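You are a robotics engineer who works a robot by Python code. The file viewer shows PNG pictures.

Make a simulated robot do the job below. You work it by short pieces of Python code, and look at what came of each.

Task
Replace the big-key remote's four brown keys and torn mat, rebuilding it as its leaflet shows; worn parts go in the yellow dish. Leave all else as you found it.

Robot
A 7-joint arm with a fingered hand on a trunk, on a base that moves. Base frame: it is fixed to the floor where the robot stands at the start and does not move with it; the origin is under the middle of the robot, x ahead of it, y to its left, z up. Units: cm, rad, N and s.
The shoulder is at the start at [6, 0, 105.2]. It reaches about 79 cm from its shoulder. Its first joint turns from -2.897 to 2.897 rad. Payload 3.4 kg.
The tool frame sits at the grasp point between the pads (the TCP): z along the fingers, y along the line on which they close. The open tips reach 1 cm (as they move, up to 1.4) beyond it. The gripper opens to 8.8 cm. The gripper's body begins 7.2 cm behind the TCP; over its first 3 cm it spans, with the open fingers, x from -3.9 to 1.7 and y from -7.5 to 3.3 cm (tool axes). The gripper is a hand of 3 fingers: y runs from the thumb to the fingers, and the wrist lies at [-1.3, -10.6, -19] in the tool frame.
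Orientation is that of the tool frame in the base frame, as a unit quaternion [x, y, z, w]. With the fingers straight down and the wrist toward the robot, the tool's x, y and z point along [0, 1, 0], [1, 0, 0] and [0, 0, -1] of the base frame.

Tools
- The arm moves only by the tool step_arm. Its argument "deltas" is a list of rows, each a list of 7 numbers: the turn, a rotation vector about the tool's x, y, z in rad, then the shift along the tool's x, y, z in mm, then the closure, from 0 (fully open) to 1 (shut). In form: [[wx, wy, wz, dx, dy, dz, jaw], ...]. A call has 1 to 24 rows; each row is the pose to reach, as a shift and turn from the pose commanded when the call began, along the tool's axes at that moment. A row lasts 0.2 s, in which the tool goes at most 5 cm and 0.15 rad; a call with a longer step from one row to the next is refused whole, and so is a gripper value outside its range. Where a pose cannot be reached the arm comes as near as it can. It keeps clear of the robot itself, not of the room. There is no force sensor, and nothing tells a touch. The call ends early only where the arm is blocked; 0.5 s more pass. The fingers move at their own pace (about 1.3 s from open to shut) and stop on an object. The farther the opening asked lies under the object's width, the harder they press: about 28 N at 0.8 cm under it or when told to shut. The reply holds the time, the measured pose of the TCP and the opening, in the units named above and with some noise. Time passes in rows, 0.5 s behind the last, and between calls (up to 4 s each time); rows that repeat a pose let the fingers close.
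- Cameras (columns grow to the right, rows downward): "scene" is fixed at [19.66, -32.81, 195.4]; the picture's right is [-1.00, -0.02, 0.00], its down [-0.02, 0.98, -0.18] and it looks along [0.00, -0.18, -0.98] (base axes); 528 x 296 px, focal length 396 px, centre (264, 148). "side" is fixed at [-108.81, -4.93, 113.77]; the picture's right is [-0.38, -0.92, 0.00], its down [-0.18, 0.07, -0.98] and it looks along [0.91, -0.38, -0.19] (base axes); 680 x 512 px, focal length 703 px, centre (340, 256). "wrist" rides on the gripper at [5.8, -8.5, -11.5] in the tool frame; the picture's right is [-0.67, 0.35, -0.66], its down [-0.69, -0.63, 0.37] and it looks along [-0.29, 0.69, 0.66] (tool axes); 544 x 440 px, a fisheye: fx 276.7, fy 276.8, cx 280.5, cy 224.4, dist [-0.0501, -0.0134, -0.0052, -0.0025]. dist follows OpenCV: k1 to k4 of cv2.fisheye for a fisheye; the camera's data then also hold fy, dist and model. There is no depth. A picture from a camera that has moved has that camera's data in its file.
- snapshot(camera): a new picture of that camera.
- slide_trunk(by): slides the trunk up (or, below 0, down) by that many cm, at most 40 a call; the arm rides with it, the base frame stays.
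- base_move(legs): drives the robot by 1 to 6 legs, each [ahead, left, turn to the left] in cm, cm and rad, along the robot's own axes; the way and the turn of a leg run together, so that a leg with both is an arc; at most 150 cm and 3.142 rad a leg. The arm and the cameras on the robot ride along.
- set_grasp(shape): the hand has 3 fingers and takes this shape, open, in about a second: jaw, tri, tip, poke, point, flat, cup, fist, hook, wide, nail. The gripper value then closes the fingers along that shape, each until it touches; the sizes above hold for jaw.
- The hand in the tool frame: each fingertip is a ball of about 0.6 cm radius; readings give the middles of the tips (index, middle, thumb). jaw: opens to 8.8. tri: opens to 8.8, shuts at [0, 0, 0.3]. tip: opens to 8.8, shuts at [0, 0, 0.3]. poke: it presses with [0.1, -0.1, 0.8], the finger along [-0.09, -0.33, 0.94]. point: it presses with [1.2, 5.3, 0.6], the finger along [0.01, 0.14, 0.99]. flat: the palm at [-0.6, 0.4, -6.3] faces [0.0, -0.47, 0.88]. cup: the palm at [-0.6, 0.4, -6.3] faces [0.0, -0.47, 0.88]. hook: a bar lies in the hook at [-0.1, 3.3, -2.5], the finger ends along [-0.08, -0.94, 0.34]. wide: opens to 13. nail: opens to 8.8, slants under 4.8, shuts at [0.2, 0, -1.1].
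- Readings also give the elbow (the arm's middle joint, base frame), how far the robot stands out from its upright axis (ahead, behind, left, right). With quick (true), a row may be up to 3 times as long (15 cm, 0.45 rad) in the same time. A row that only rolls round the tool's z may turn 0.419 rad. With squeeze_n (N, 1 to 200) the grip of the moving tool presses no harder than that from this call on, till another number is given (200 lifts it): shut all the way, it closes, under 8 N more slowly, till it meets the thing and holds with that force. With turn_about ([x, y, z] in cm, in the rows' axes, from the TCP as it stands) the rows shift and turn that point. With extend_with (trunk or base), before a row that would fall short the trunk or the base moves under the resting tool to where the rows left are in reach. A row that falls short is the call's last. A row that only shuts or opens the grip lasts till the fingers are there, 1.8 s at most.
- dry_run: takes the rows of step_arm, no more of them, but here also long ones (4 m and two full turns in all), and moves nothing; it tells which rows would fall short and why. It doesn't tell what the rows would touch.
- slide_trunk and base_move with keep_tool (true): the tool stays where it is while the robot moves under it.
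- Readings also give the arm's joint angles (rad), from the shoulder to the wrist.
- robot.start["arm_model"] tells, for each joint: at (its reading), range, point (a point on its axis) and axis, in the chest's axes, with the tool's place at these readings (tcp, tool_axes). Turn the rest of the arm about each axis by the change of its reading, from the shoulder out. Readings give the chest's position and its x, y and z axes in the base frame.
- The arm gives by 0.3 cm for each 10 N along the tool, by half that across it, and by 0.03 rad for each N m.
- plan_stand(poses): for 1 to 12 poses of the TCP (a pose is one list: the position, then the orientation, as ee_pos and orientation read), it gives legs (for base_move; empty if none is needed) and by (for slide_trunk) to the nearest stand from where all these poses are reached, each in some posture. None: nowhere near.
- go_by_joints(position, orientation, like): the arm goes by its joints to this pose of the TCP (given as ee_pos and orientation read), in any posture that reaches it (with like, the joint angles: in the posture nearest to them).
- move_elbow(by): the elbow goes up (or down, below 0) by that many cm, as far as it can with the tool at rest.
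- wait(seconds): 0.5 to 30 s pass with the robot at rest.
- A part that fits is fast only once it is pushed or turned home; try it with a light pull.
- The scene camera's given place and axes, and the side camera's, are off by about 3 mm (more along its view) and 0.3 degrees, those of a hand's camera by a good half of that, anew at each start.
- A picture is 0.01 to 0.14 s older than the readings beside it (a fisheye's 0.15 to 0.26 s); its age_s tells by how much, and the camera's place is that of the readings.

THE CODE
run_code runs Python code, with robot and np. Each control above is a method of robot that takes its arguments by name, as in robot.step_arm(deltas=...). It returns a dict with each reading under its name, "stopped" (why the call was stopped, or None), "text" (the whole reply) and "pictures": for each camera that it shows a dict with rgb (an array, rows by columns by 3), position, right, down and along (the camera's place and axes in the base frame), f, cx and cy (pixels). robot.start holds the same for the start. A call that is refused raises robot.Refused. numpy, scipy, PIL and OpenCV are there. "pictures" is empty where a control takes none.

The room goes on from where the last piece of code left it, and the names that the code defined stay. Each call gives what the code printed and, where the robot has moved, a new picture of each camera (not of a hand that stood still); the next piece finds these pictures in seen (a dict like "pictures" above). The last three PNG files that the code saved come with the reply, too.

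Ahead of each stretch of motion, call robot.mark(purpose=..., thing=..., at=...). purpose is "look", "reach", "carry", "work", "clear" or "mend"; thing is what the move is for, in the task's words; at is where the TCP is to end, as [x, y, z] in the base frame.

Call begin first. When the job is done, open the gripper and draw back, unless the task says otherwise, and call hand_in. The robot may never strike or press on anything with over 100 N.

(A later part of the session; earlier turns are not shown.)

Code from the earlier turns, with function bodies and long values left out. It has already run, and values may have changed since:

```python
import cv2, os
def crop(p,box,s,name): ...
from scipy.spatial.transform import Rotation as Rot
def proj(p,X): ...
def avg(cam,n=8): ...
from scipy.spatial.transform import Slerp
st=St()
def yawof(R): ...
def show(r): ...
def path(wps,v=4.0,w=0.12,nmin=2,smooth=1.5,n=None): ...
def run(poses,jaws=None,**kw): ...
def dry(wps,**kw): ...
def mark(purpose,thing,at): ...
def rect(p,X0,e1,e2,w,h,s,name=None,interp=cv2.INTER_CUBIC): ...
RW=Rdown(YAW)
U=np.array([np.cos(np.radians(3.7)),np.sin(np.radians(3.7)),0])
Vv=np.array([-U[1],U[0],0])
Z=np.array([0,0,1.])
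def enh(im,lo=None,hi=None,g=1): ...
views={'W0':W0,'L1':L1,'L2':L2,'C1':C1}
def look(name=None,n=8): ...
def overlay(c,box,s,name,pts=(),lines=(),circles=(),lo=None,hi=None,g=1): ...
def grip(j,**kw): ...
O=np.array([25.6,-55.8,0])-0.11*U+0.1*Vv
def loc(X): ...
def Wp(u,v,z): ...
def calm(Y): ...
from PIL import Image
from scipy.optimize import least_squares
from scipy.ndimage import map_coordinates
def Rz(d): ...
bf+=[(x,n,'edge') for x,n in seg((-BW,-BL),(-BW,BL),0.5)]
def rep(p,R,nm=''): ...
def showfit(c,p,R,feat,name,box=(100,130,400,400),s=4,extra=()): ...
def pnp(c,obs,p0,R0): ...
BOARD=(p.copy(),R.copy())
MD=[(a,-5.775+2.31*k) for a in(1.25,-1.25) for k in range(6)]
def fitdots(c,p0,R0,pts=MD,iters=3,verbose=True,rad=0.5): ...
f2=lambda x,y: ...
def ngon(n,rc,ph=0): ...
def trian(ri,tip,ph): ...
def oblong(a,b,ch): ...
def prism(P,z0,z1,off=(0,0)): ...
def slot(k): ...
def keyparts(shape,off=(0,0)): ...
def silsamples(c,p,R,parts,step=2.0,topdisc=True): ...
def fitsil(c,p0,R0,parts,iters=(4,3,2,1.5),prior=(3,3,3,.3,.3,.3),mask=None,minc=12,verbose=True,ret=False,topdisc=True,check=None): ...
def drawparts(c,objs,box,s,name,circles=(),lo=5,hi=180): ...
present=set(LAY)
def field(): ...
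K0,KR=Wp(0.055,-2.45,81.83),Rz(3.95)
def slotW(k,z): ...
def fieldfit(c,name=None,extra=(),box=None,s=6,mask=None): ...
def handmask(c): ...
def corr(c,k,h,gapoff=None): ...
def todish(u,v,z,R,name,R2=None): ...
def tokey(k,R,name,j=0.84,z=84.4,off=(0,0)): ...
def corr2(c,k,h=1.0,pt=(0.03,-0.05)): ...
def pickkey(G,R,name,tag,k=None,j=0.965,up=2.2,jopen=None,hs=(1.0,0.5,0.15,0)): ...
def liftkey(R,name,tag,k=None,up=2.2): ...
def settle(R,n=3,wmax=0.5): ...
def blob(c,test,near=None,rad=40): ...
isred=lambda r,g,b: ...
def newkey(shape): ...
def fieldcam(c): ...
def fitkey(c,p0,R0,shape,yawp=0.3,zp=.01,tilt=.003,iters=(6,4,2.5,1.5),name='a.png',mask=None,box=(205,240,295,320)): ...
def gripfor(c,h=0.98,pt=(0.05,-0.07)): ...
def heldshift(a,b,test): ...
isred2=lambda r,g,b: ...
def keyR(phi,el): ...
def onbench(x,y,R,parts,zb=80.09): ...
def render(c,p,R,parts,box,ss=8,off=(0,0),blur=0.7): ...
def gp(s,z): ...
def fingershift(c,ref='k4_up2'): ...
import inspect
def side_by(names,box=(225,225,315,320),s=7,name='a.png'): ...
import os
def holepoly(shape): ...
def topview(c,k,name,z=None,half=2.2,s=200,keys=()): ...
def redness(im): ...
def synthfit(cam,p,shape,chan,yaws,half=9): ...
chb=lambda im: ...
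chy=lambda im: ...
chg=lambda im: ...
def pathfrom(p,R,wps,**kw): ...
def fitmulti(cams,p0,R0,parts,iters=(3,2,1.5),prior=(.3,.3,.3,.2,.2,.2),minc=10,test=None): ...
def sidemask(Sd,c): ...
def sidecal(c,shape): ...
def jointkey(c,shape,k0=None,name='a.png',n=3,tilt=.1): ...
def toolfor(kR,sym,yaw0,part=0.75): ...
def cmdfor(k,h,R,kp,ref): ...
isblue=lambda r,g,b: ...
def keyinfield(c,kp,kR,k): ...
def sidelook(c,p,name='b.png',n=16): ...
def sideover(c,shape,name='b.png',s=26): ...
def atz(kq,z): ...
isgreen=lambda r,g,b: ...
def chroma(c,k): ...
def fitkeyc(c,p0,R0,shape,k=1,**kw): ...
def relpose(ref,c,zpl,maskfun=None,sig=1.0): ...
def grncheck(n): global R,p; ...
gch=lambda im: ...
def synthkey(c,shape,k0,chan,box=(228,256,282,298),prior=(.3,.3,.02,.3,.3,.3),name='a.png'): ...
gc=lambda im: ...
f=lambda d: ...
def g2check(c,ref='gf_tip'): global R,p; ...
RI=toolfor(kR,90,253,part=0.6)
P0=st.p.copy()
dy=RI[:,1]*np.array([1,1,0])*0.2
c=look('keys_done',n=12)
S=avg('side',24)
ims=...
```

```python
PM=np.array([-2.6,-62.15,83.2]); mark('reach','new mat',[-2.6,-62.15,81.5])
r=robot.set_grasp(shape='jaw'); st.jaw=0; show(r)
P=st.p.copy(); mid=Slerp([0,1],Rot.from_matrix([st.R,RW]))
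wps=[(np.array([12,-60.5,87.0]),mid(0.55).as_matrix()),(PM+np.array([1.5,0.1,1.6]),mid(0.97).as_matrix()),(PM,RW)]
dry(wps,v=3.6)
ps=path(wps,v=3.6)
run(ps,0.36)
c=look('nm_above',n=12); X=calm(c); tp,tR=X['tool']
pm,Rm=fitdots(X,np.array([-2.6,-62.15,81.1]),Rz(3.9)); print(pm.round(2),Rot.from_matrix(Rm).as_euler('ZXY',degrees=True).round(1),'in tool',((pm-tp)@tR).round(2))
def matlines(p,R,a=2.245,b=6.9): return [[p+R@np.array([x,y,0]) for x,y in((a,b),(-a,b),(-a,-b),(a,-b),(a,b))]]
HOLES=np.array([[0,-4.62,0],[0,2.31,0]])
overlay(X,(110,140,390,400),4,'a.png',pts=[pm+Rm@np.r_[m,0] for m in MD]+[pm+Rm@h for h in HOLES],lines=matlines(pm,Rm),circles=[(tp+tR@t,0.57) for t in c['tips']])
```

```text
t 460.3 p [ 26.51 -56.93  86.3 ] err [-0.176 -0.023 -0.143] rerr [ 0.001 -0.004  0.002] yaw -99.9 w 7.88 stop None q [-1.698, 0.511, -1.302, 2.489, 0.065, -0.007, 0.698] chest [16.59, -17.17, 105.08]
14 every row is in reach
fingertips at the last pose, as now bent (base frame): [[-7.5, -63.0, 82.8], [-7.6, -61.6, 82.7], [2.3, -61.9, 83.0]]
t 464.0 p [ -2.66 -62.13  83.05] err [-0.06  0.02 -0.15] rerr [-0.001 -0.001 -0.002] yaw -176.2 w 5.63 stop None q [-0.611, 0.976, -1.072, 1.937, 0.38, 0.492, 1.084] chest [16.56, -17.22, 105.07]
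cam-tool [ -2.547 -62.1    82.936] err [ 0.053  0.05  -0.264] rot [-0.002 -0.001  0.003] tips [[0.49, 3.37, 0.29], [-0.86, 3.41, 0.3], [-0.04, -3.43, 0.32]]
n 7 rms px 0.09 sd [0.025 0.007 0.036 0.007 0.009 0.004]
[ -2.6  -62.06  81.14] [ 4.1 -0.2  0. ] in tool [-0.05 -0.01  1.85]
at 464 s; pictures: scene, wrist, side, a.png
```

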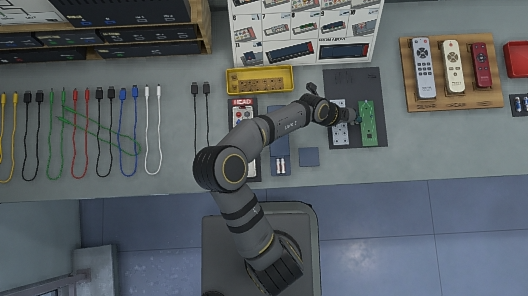

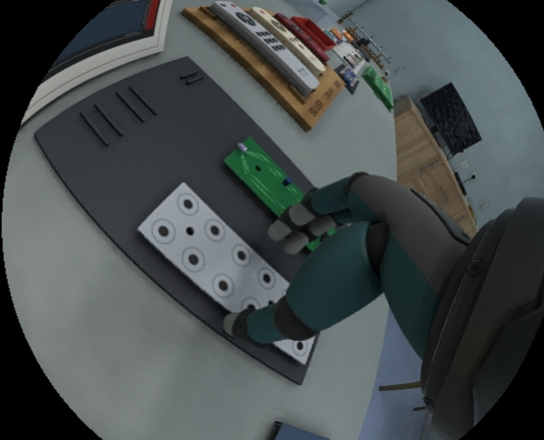

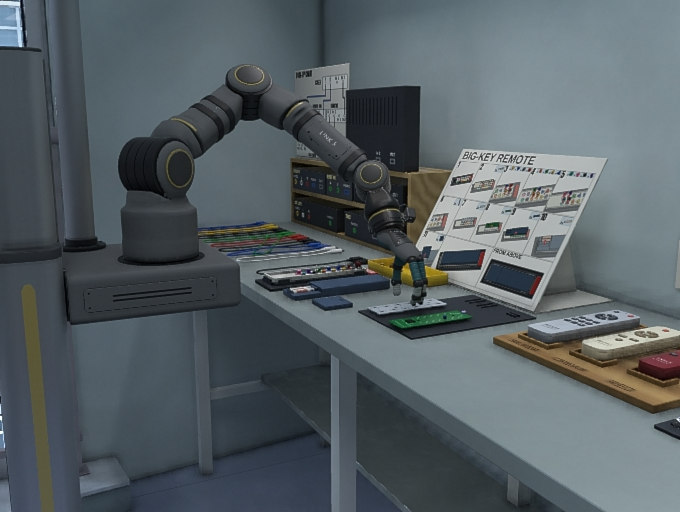

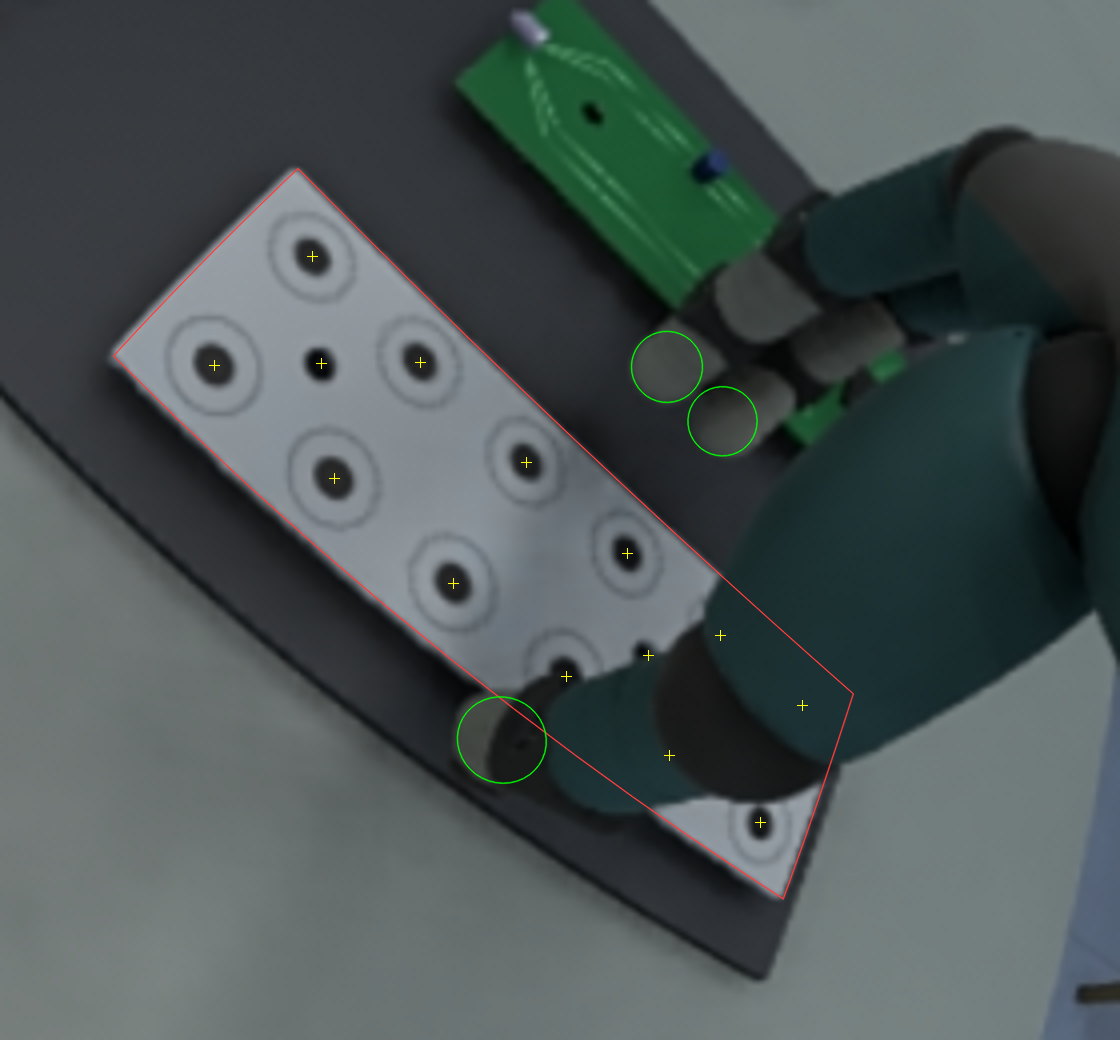

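```python
G=st.p+RW@np.array([0.0,0.0,1.55]); mark('reach','new mat',G)
ps=path([(G,RW)],v=0.6)
run(ps,0.42)
def matfit(c,p0,R0,name='a.png',lines=True):
    X=calm(c); tp,tR=X['tool']; p,R=fitdots(X,p0,R0); c['pl']=((p-tp)@tR,tR.T@R)
    print('mat',p.round(2),Rot.from_matrix(R).as_euler('ZXY',degrees=True).round(1),'in tool',c['pl'][0].round(2))
    if name: overlay(X,(110,140,390,400),4,name,pts=[p+R@np.r_[m,0] for m in MD]+[p+R@h for h in HOLES],lines=matlines(p,R),circles=[(tp+tR@t,0.57) for t in c['tips']])
    return p,R
c=look('nm_down',n=12); pm,Rm=matfit(c,pm,Rm)
Sd=avg('side',24); u,v=proj(Sd,pm).round().astype(int); crop(enh(Sd['rgbf'],0,200,0.8),(u-30,v-25,u+30,v+15),18,'b.png');
```

```text
t 465.3 p [ -2.76 -62.29  81.65] err [-0.16 -0.14  0.  ] rerr [-0.001 -0.001 -0.002] yaw -176.2 w 5.15 stop None q [-0.586, 1.007, -1.037, 1.923, 0.396, 0.464, 1.093] chest [16.56, -17.22, 105.07]
cam-tool [ -2.722 -62.274  81.591] err [-0.122 -0.124 -0.059] rot [-0.002 -0.002  0.   ] tips [[0.56, 3.14, 0.28], [-0.93, 3.18, 0.27], [-0.04, -3.25, 0.29]]
n 8 rms px 0.15 sd [0.02  0.006 0.024 0.005 0.007 0.003]
mat [ -2.62 -62.22  81.21] [ 4.  -0.3 -0.1] in tool [-0.05 -0.12  0.41]
at 465 s; pictures: scene, wrist, side, a.png, b.png
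```

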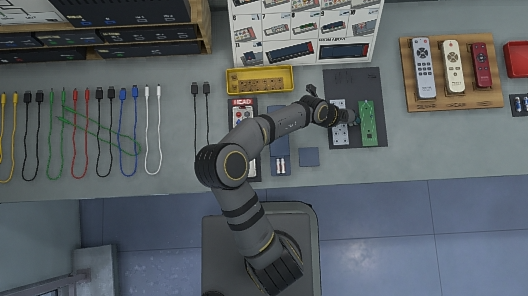

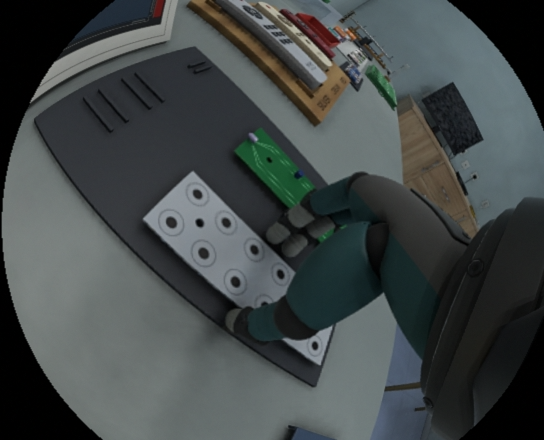

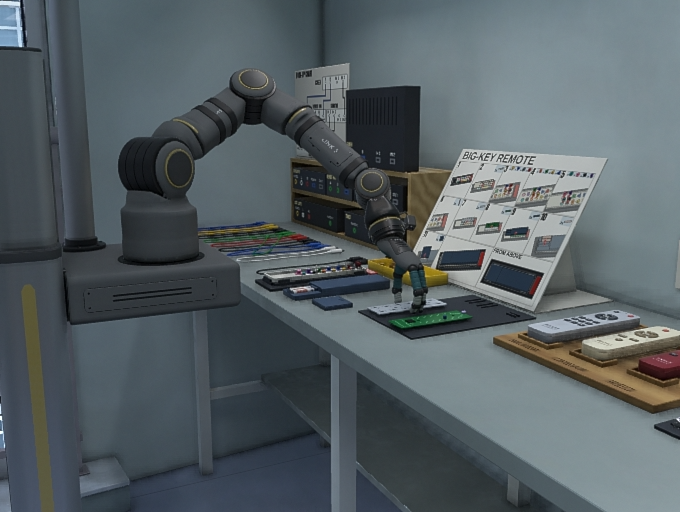

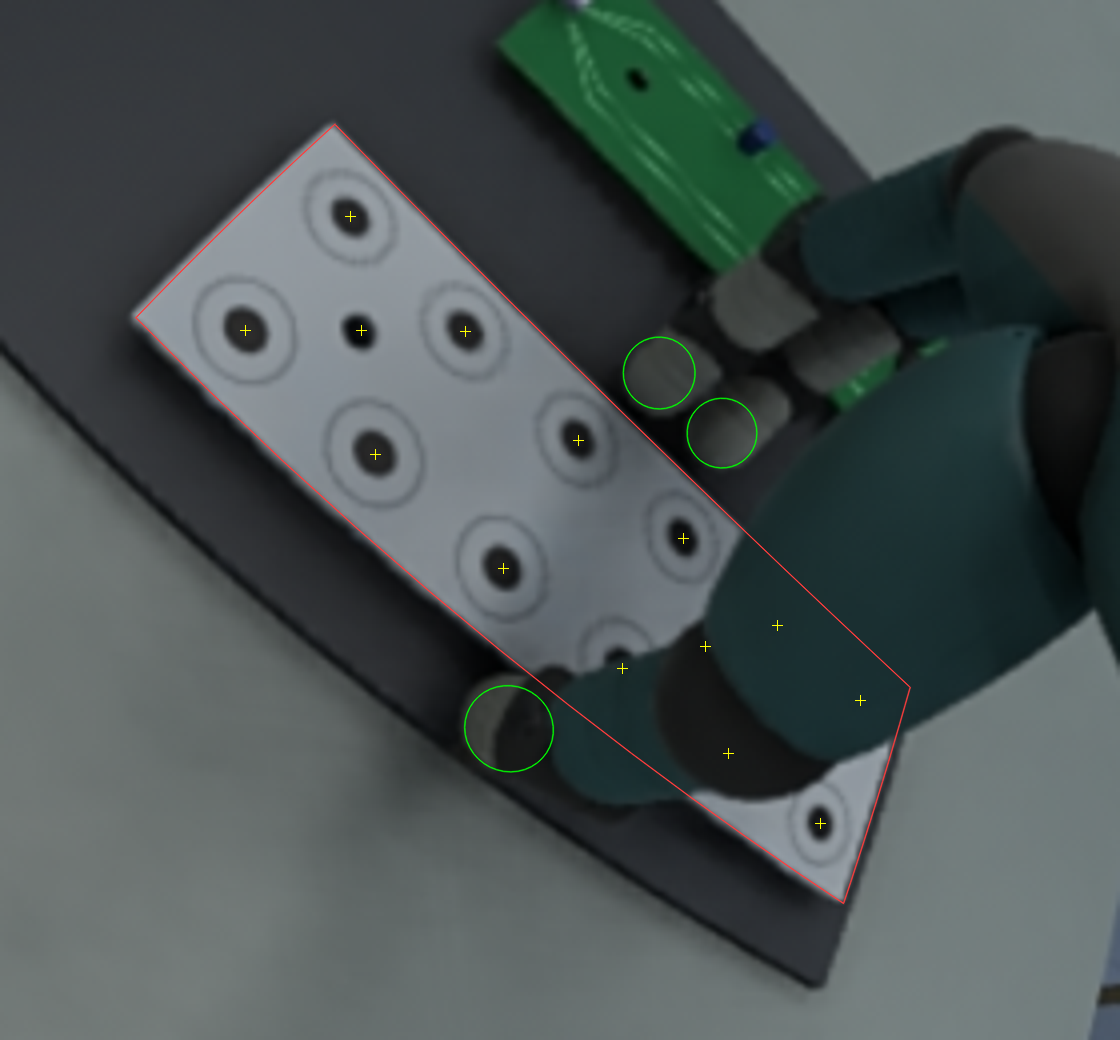

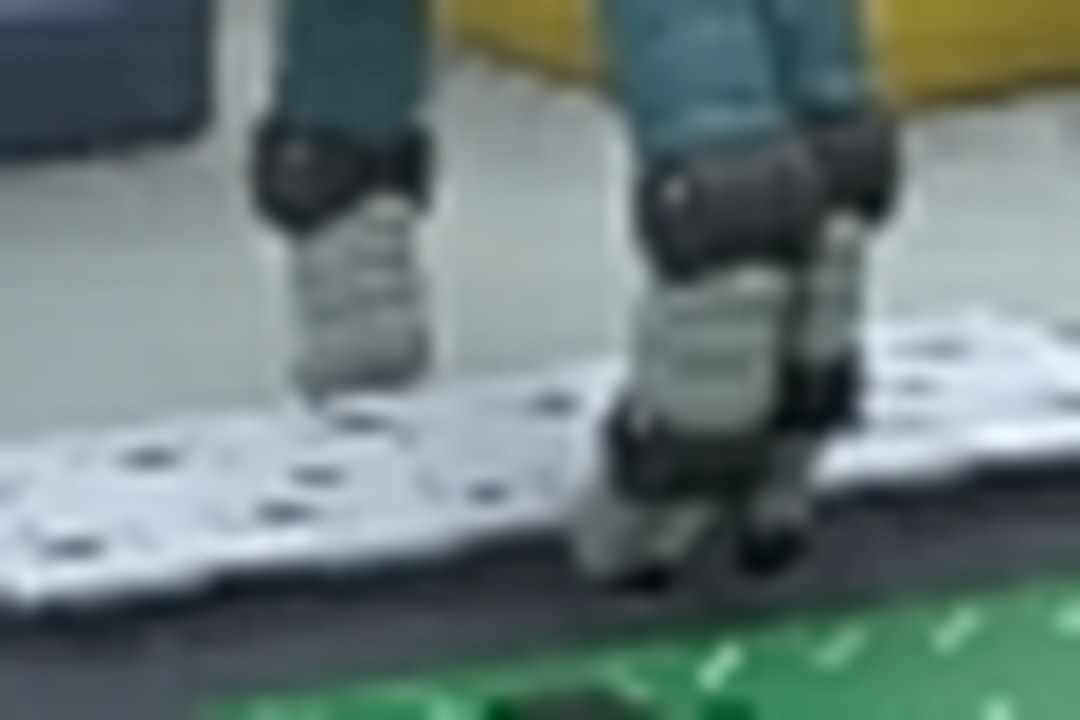

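```python
G=st.p+RW@np.array([0.0,-0.08,0.2])
run([(G,RW),(G,RW)])
c=look('nm_down2',n=12); pm,Rm=matfit(c,pm,Rm,name=None)
Sd=avg('side',24); u,v=proj(Sd,pm).round().astype(int); crop(enh(Sd['rgbf'],0,200,0.8),(u-30,v-25,u+30,v+15),18,'b.png');
```

```text
t 465.9 p [ -2.71 -62.23  81.52] err [-0.19  -0.085  0.07 ] rerr [-0.001 -0.001 -0.002] yaw -176.2 w 5.15 stop None q [-0.586, 1.011, -1.033, 1.923, 0.398, 0.463, 1.096] chest [16.56, -17.21, 105.08]
cam-tool [ -2.686 -62.267  81.379] err [-0.166 -0.122 -0.071] rot [-0.003  0.001  0.   ] tips [[0.56, 3.14, 0.28], [-0.93, 3.18, 0.27], [-0.04, -3.25, 0.29]]
n 8 rms px 0.13 sd [0.017 0.006 0.021 0.004 0.007 0.003]
mat [ -2.63 -62.13  81.26] [ 4.1 -0.4 -0. ] in tool [-0.11 -0.08  0.19]
at 466 s; pictures: scene, wrist, side, b.png
```

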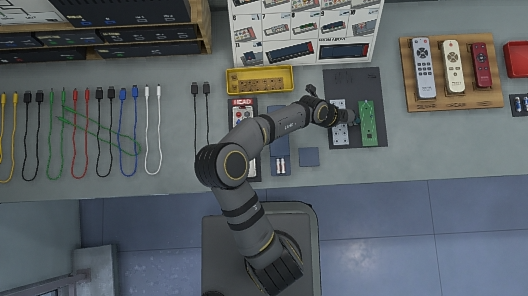

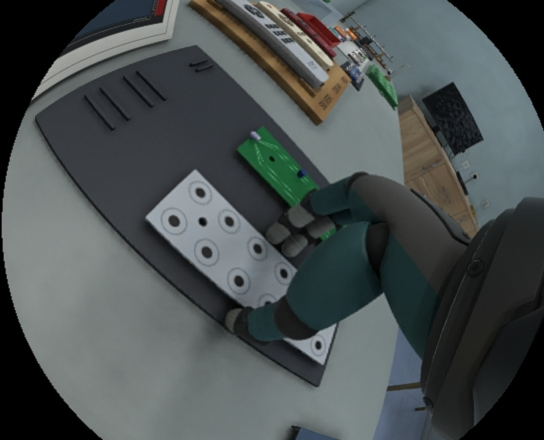

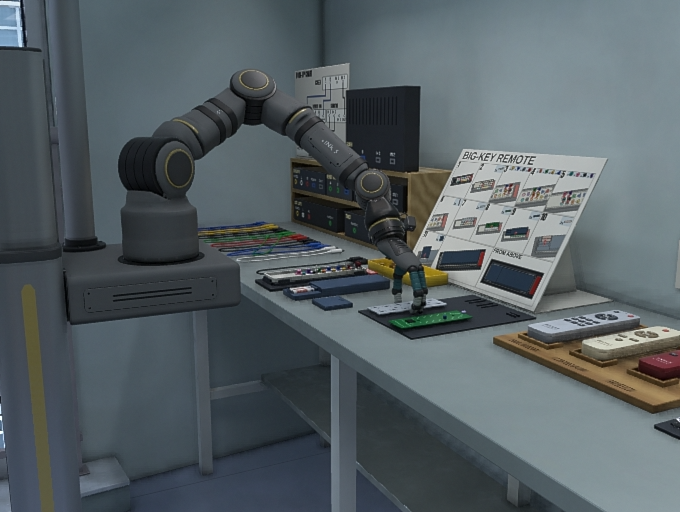

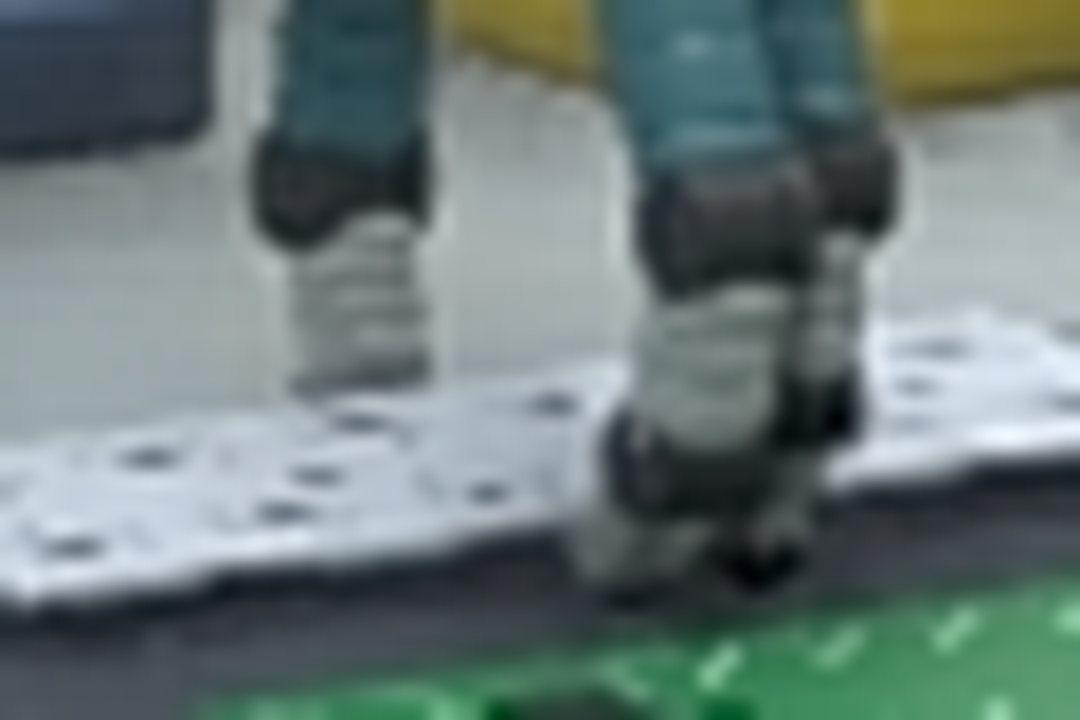

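```python
grip(0.56,squeeze_n=3)
c=look('nm_grip',n=8); pm,Rm=matfit(c,pm,Rm,name='c.png')
sep=(c['tips'][0][1]+c['tips'][1][1])/2-c['tips'][2][1]; print('sep',sep)
if 5.0<sep<5.85:
    G=st.p.copy(); mark('carry','new mat',G+0.8*Z)
    run([(G+h*Z,RW) for h in(0.15,0.4,0.65,0.8)])
    c=look('nm_up',n=8); X=calm(c); tp,tR=X['tool']; pl=views['nm_grip']['pl']
    pm,Rm=matfit(c,tp+tR@pl[0],tR@pl[1])
Sd=avg('side',24); u,v=proj(Sd,pm).round().astype(int); crop(enh(Sd['rgbf'],0,200,0.8),(u-45,v-25,u+45,v+20),12,'b.png');
```

```text
t 466.9 p [ -2.67 -62.21  81.54] err [-0.15  -0.065  0.09 ] rerr [-0.001 -0.001 -0.002] yaw -176.2 w 4.21 stop None q [-0.586, 1.011, -1.033, 1.925, 0.398, 0.463, 1.094] chest [16.57, -17.2, 105.08]
cam-tool [ -2.649 -62.25   81.403] err [-0.129 -0.105 -0.047] rot [-0.002  0.001  0.   ] tips [[0.51, 2.71, 0.43], [-0.95, 2.64, 0.26], [-0.05, -2.82, 0.36]]
n 8 rms px 0.16 sd [0.018 0.007 0.022 0.004 0.007 0.003]
mat [ -2.61 -62.13  81.3 ] [ 3.7 -0.4 -0.2] in tool [-0.09 -0.06  0.17]
sep 5.494999999999999
t 468.2 p [ -2.63 -62.28  82.02] err [-0.11  -0.135 -0.23 ] rerr [-0.001 -0.001 -0.002] yaw -176.2 w 4.16 stop None q [-0.599, 0.995, -1.049, 1.929, 0.389, 0.476, 1.093] chest [16.56, -17.22, 105.07]
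cam-tool [ -2.622 -62.242  82.015] err [-0.102 -0.097 -0.235] rot [-0.002 -0.001  0.   ] tips [[0.51, 2.71, 0.43], [-0.95, 2.64, 0.26], [-0.05, -2.82, 0.36]]
n 8 rms px 0.17 sd [0.017 0.006 0.021 0.004 0.007 0.003]
mat [ -2.58 -62.17  81.81] [ 3.8 -0.5  0.2] in tool [-0.09 -0.05  0.21]
at 468 s; pictures: scene, wrist, side, c.png, a.png, b.png
```

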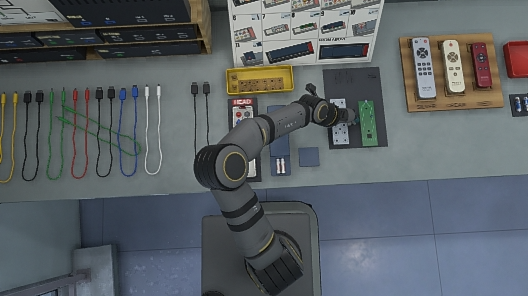

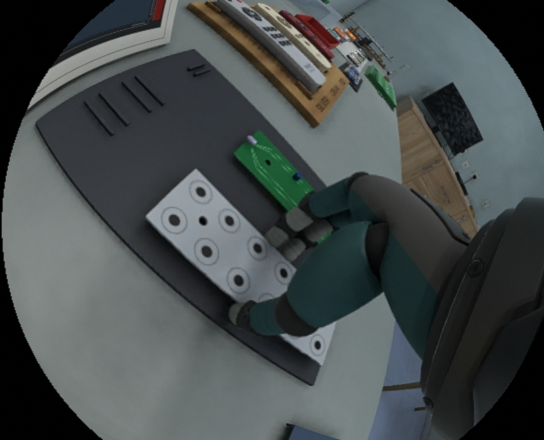

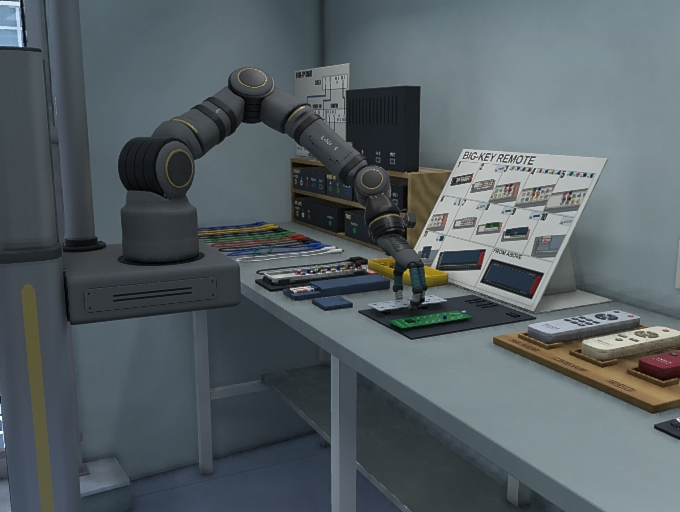

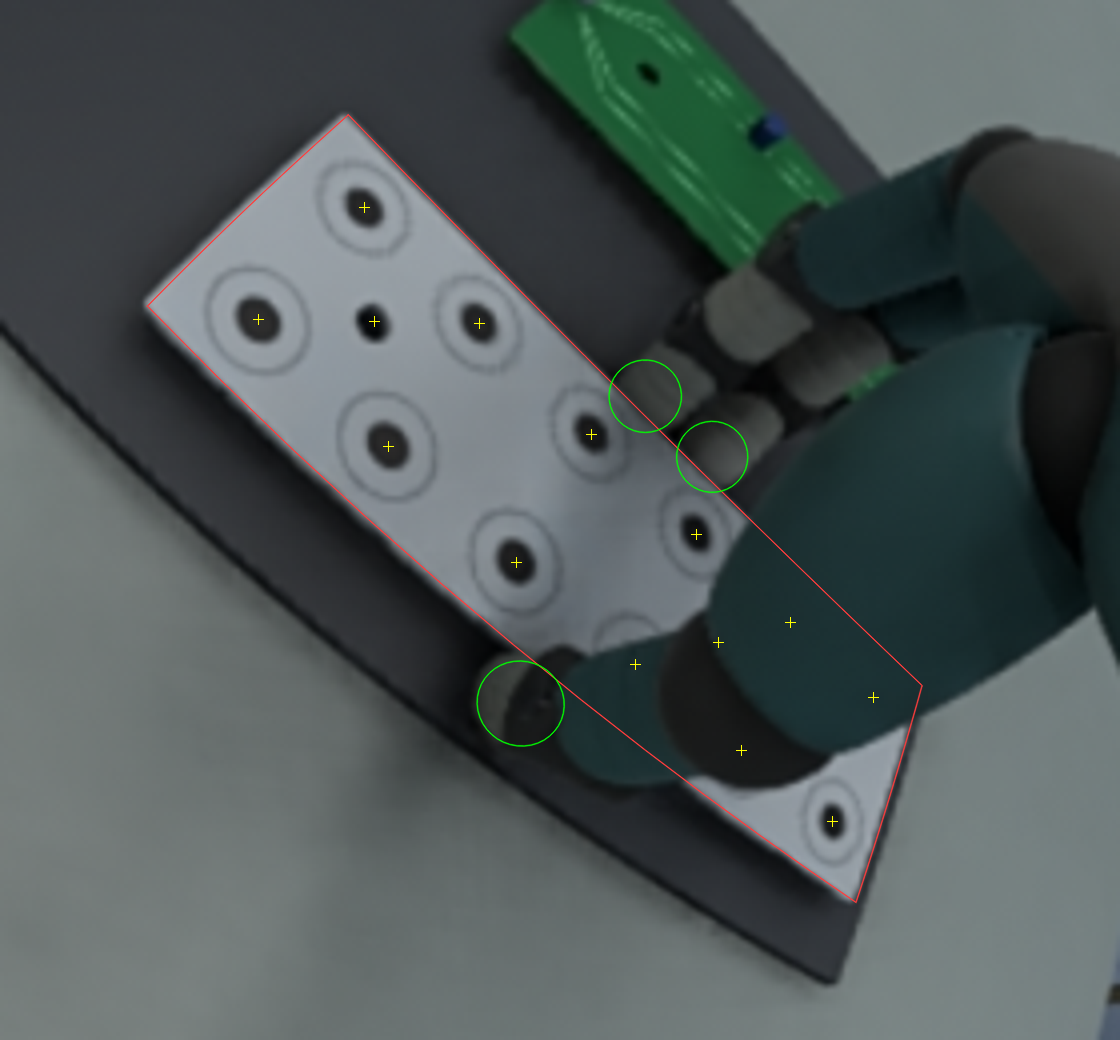

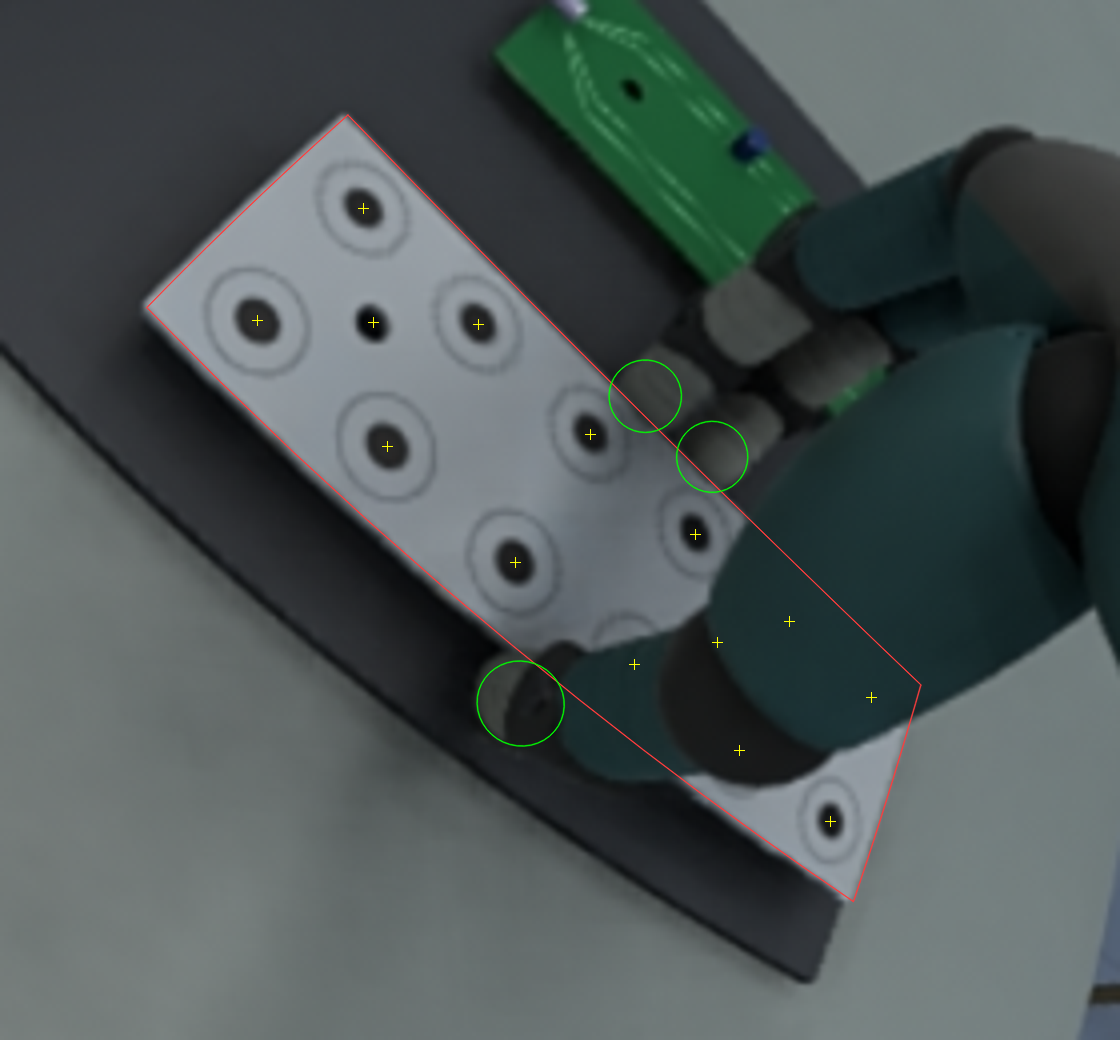

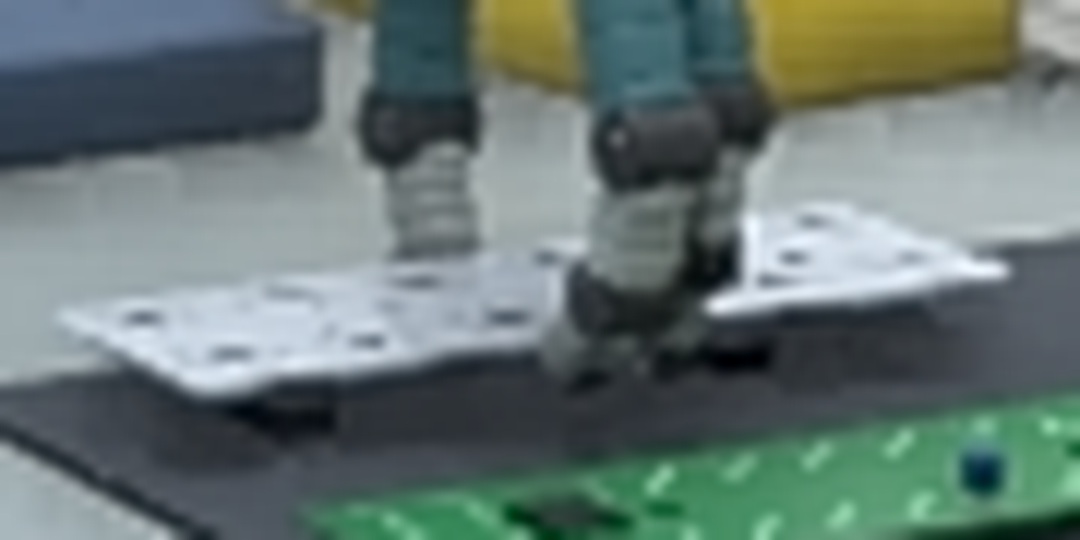

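```python
plp,plR=views['nm_up']['pl']
ref=views['mat_pre2']; Xr=calm(ref); pr,Rr=fitdots(Xr,Wp(0.05,-2.5,82.75),KR); print('torn mat was',pr.round(2),loc(pr).round(2),Rot.from_matrix(Rr).as_euler('ZXY',degrees=True).round(2),'cmd-tool',(ref['cmd'][0]-Xr['tool'][0]).round(2))
RM=KR@plR.T; print(yawof(RM),RM[:,2])
T=pr+np.array([0.1,0,1.25+0.1])-RM@plp; print(T)
P=st.p.copy(); mark('carry','new mat',T-0.8*Z)
wps=[(P+np.array([0.8,0.1,1.5]),RW),(P+np.array([6,0.9,2.7]),RM),(T+np.array([-5,-0.7,0.8]),RM),(T+np.array([-0.8,-0.1,0.55]),RM),(T,RM)]
ps=path(wps,v=2.4); print(np.round([p for p,_ in ps],1)[[0,1,2,-4,-3,-2,-1]])
run(ps)
c=look('nm_over',n=12); X=calm(c); tp,tR=X['tool']
pm,Rm=matfit(c,tp+tR@plp,tR@plR)
```

```text
n 6 rms px 0.19 sd [0.017 0.006 0.022 0.004 0.007 0.003]
torn mat was [ 25.65 -58.18  82.68] [ 0.01 -2.47 82.68] [ 3.99 -0.24  0.05] cmd-tool [ 0.15 -0.05 -0.03]
-176.1597787789318 [ 0.001  0.009 -1.   ]
[ 25.709 -58.274  84.241]
[[ -2.2 -62.1  83.1]
 [ -1.1 -62.   84.1]
 [  1.  -61.6  84.7]
 [ 21.2 -58.9  85. ]
 [ 23.4 -58.6  84.9]
 [ 25.1 -58.4  84.7]
 [ 25.7 -58.3  84.2]]
t 471.6 p [ 25.61 -58.34  84.13] err [-0.099 -0.066 -0.111] rerr [-0.    -0.004  0.002] yaw -176.3 w 4.13 stop None q [-1.415, 1.04, -1.164, 1.915, 0.391, 1.002, 1.672] chest [16.62, -17.19, 105.07]
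cam-tool [ 25.568 -58.397  83.89 ] err [-0.14  -0.123 -0.35 ] rot [ 0.001 -0.001  0.003] tips [[0.51, 2.71, 0.43], [-0.95, 2.64, 0.26], [-0.05, -2.82, 0.36]]
n 7 rms px 0.13 sd [0.025 0.007 0.032 0.007 0.01  0.004]
mat [ 25.65 -58.28  83.76] [3.9 0.1 0.9] in tool [-0.08 -0.06  0.25]
at 472 s; pictures: scene, wrist, side, a.png
```

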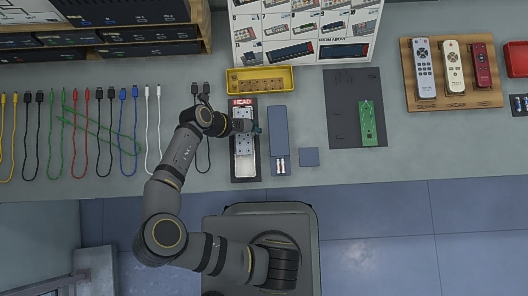

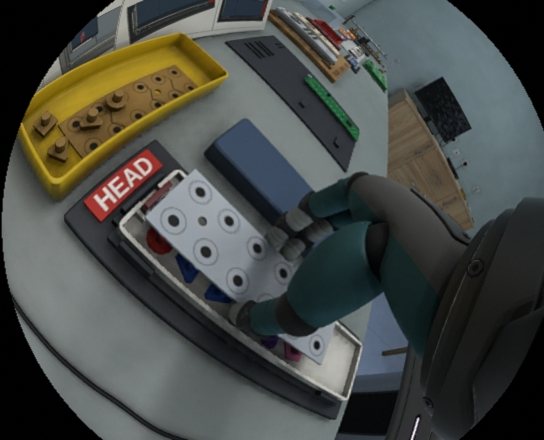

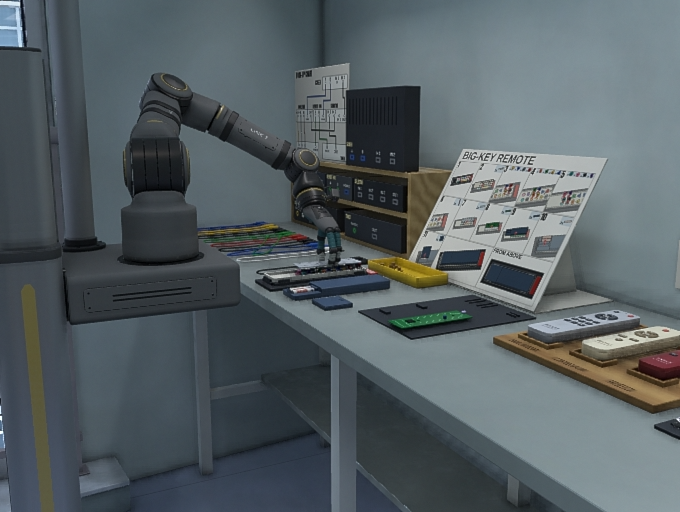

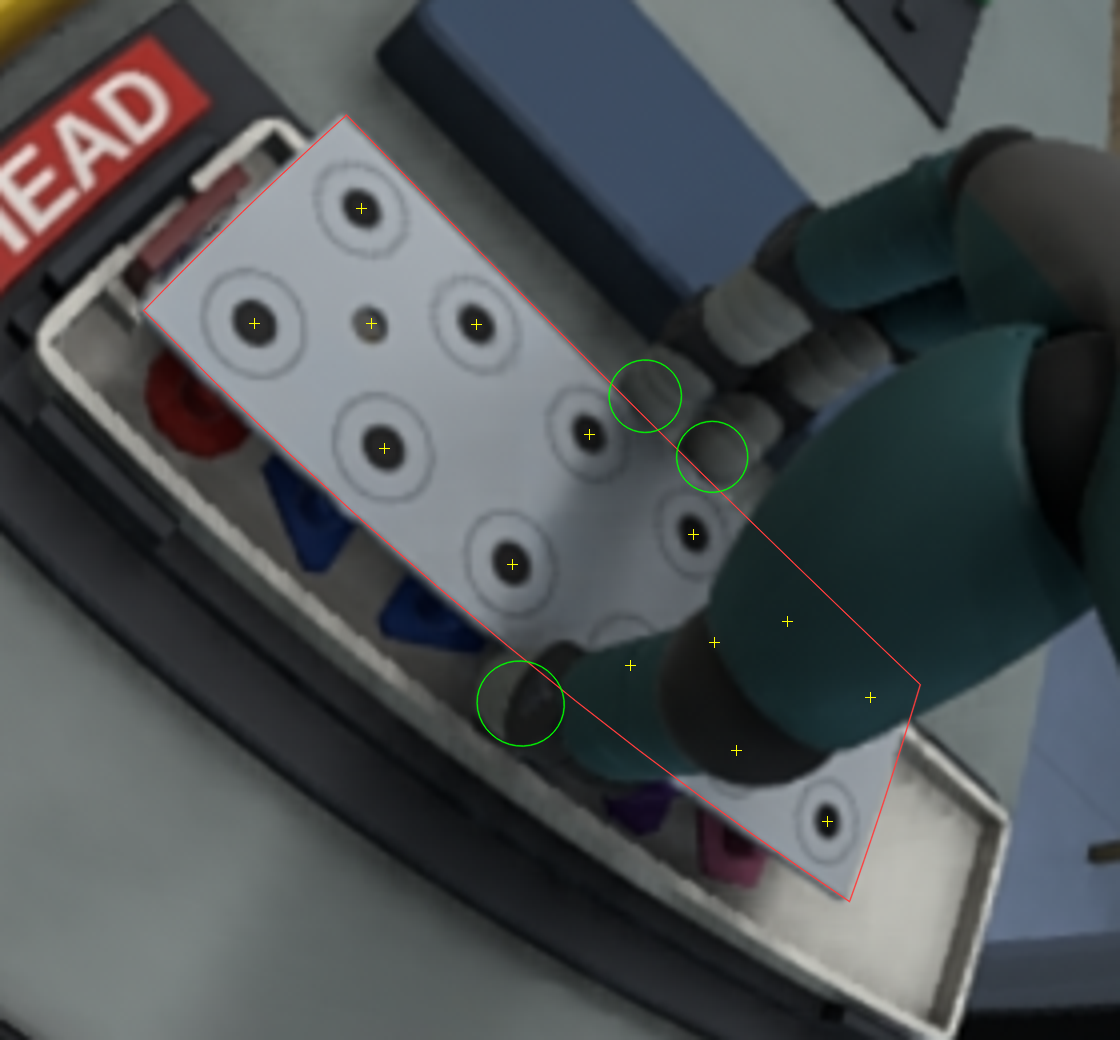

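```python
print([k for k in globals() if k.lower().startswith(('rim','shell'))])
im=rect(Xr,Wp(4,-12,82.3),-U,Vv,8,24,45); im2=rect(X,Wp(4,-12,82.3),-U,Vv,8,24,45)
Image.fromarray(np.hstack([enh(im,0,200,0.8),enh(im2,0,200,0.8)])).save('a.png')
```

```text
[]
at 472 s; pictures: a.png
```

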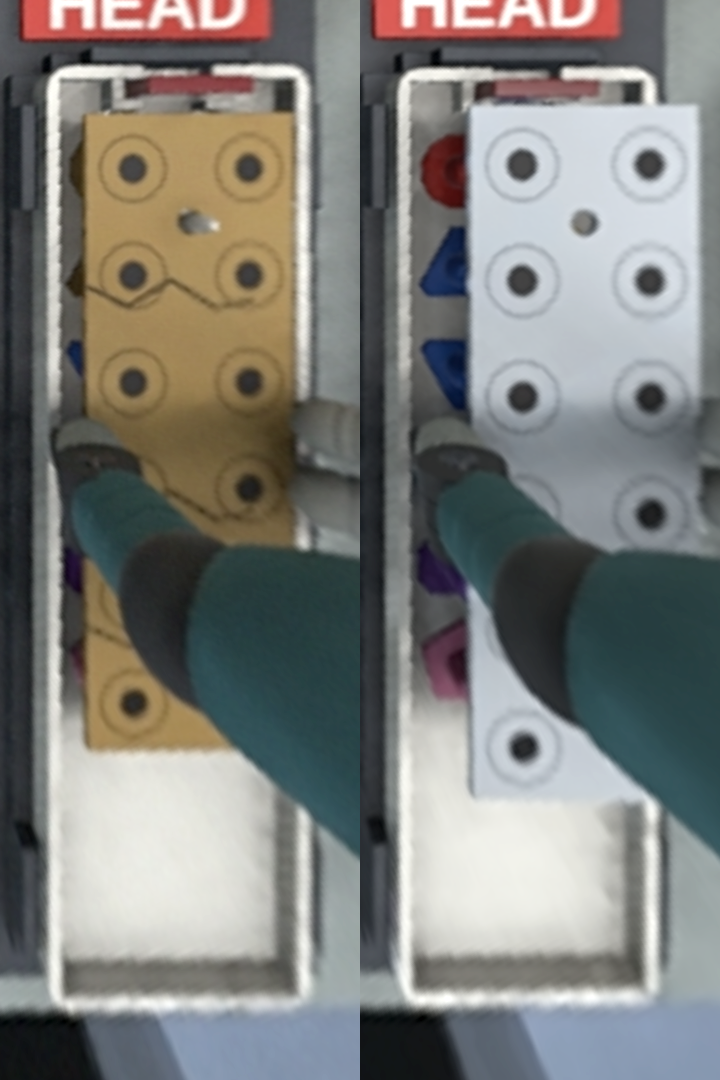

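```python
def rimpts():
    P=[]
    for d in np.arange(-0.25,0.26,0.05):
        for v in np.arange(-10.0,10.0,0.1):
            if not -3.2<v<2.0: P.append((2.8+d,v))
        for v in np.arange(6.6,9.8,0.1): P.append((-2.8+d,v))
        for u in np.r_[np.arange(1.3,2.7,0.1),np.arange(-2.7,-1.3,0.1)]: P.append((u,-10.38+d))
        for u in np.arange(-2.7,2.7,0.1): P.append((u,10.25+d))
    return np.array([Wp(u,v,82.3) for u,v in P])
RIMP=rimpts()
def rimpose(ref,c,Xs=RIMP,rp=0.004,verbose=True):
    A=calm(ref); B=calm(c)
    L=lambda im:cv2.GaussianBlur(im.astype(np.float32).mean(-1),(0,0),0.8)
    IA,IB=L(ref['rgbf']),L(c['rgbf']); uv=proj(A,Xs); a=map_coordinates(IA,[uv[:,1],uv[:,0]],order=1); tp,tR=B['tool']
    def res(z):
        M=Rot.from_rotvec(z[3:6]).as_matrix(); C=dict(B); C['position']=tp+z[:3]+M@(B['position']-tp)
        for k in('right','down','along'): C[k]=M@B[k]
        uv=proj(C,Xs); b=map_coordinates(IB,[uv[:,1],uv[:,0]],order=1,mode='nearest')
        return np.r_[(b*z[6]+z[7]-a)/15,z[3:6]/rp*3]
    E=np.diag([.01,.01,.01,.0005,.0005,.0005,.01,1]); best=None
    for z0 in([0,0,0],[.15,0,0],[-.15,0,0],[0,.15,0],[0,-.15,0]):
        so=least_squares(res,np.r_[z0,0,0,0,1,0],jac=lambda z:np.stack([(res(z+e)-res(z-e))/(2*e.sum()) for e in E],1),loss='soft_l1',x_scale=[1,1,1,.1,.1,.1,1,50])
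        if best is None or so.cost<best.cost: best=so
    so=best
    if verbose: print('rim shift',so.x[:3].round(2),'rot',so.x[3:6].round(4),'rms',round(np.sqrt((so.fun**2).mean())*15,1))
    return tp+so.x[:3],Rot.from_rotvec(so.x[3:6]).as_matrix()@tR
def plateoff(c,target=(pr,Rr),ref=ref):
    tp,tR=rimpose(ref,c); p=tp+tR@c['pl'][0]; R=tR@c['pl'][1]; c['rimtool']=(tp,tR)
    out=[(p+R@h-(target[0]+target[1]@h))@KR for h in HOLES]
    print('hole offsets (u,v,z): head',out[0].round(2),'tail',out[1].round(2),'ZXY',Rot.from_matrix(target[1].T@R).as_euler('ZXY',degrees=True).round(1)); return out
o=plateoff(c)
for n in('mat_pre','mat_grip'):
    v=views[n]; matfit(v,pr,Rr,name=None); plateoff(v)
Sd=avg('side',32); crop(enh(Sd['rgbf'],10,200,0.8),(285,245,365,290),14,'b.png');
```

```text
rim shift [-0.14 -0.03  0.16] rot [-0.004  0.002  0.002] rms 13.6
hole offsets (u,v,z): head [-0.15 -0.13  1.23] tail [-0.15 -0.13  1.25] ZXY [-0.   0.1  0.9]
n 7 rms px 0.14 sd [0.017 0.007 0.022 0.004 0.007 0.003]
mat [ 25.65 -58.26  82.85] [ 4.3 -0.6 -0.3] in tool [ 0.03 -0.11  0.46]
rim shift [ 0.06  0.08 -0.13] rot [-0.     0.001 -0.001] rms 7.2
hole offsets (u,v,z): head [ 0.07 -0.    0.06] tail [ 0.04 -0.    0.02] ZXY [ 0.3 -0.4 -0.3]
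n 6 rms px 0.09 sd [0.02  0.008 0.026 0.005 0.007 0.003]
mat [ 25.65 -58.2   82.85] [ 4.2 -0.7 -0.4] in tool [-0.01 -0.05  0.38]
rim shift [-0.04  0.02 -0.11] rot [-0.001  0.001  0.   ] rms 7.4
hole offsets (u,v,z): head [-0.02 -0.    0.09] tail [-0.05 -0.    0.03] ZXY [ 0.3 -0.5 -0.4]
at 472 s; pictures: b.png
```

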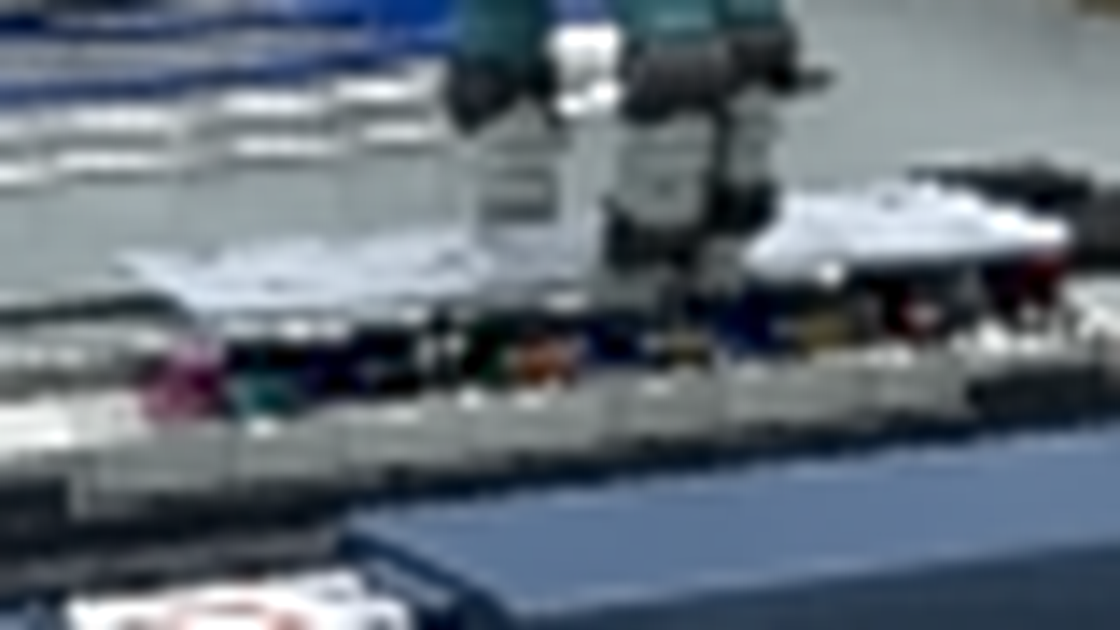

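```python
P0=st.p.copy(); d=np.array([0.15,0.14,0])
run([(P0+KR@(d*a+np.array([0,0,-h])),RM) for a,h in((0.8,0.1),(1,0.22),(1,0.3))])
c=look('nm_over2',n=12); X=calm(c); tp,tR=X['tool']
pm,Rm=matfit(c,tp+tR@plp,tR@plR,name=None); o=plateoff(c)
crop(enh(c['rgbf'],0,200,0.8),(150,170,260,270),9,'a.png');
```

```text
t 472.7 p [ 25.59 -58.2   83.91] err [-0.259 -0.076 -0.031] rerr [-0.    -0.004  0.002] yaw -176.3 w 3.81 stop None q [-1.419, 1.042, -1.159, 1.918, 0.393, 1.0, 1.676] chest [16.59, -17.19, 105.07]
cam-tool [ 25.8   -58.151  83.886] err [-0.048 -0.027 -0.055] rot [ 0.002 -0.004  0.003] tips [[0.53, 2.53, 0.26], [-0.96, 2.55, 0.29], [0.02, -2.35, 0.27]]
n 7 rms px 0.21 sd [0.021 0.006 0.027 0.007 0.011 0.003]
mat [ 25.78 -58.11  83.43] [3.2 3.9 7.5] in tool [-0.05 -0.08  0.47]
rim shift [-0.01 -0.05 -0.15] rot [-0.     0.001 -0.001] rms 12.0
hole offsets (u,v,z): head [0.05 0.01 0.27] tail [ 0.15 -0.    0.77] ZXY [-0.8  4.1  7.5]
at 473 s; pictures: scene, wrist, side, a.png
```

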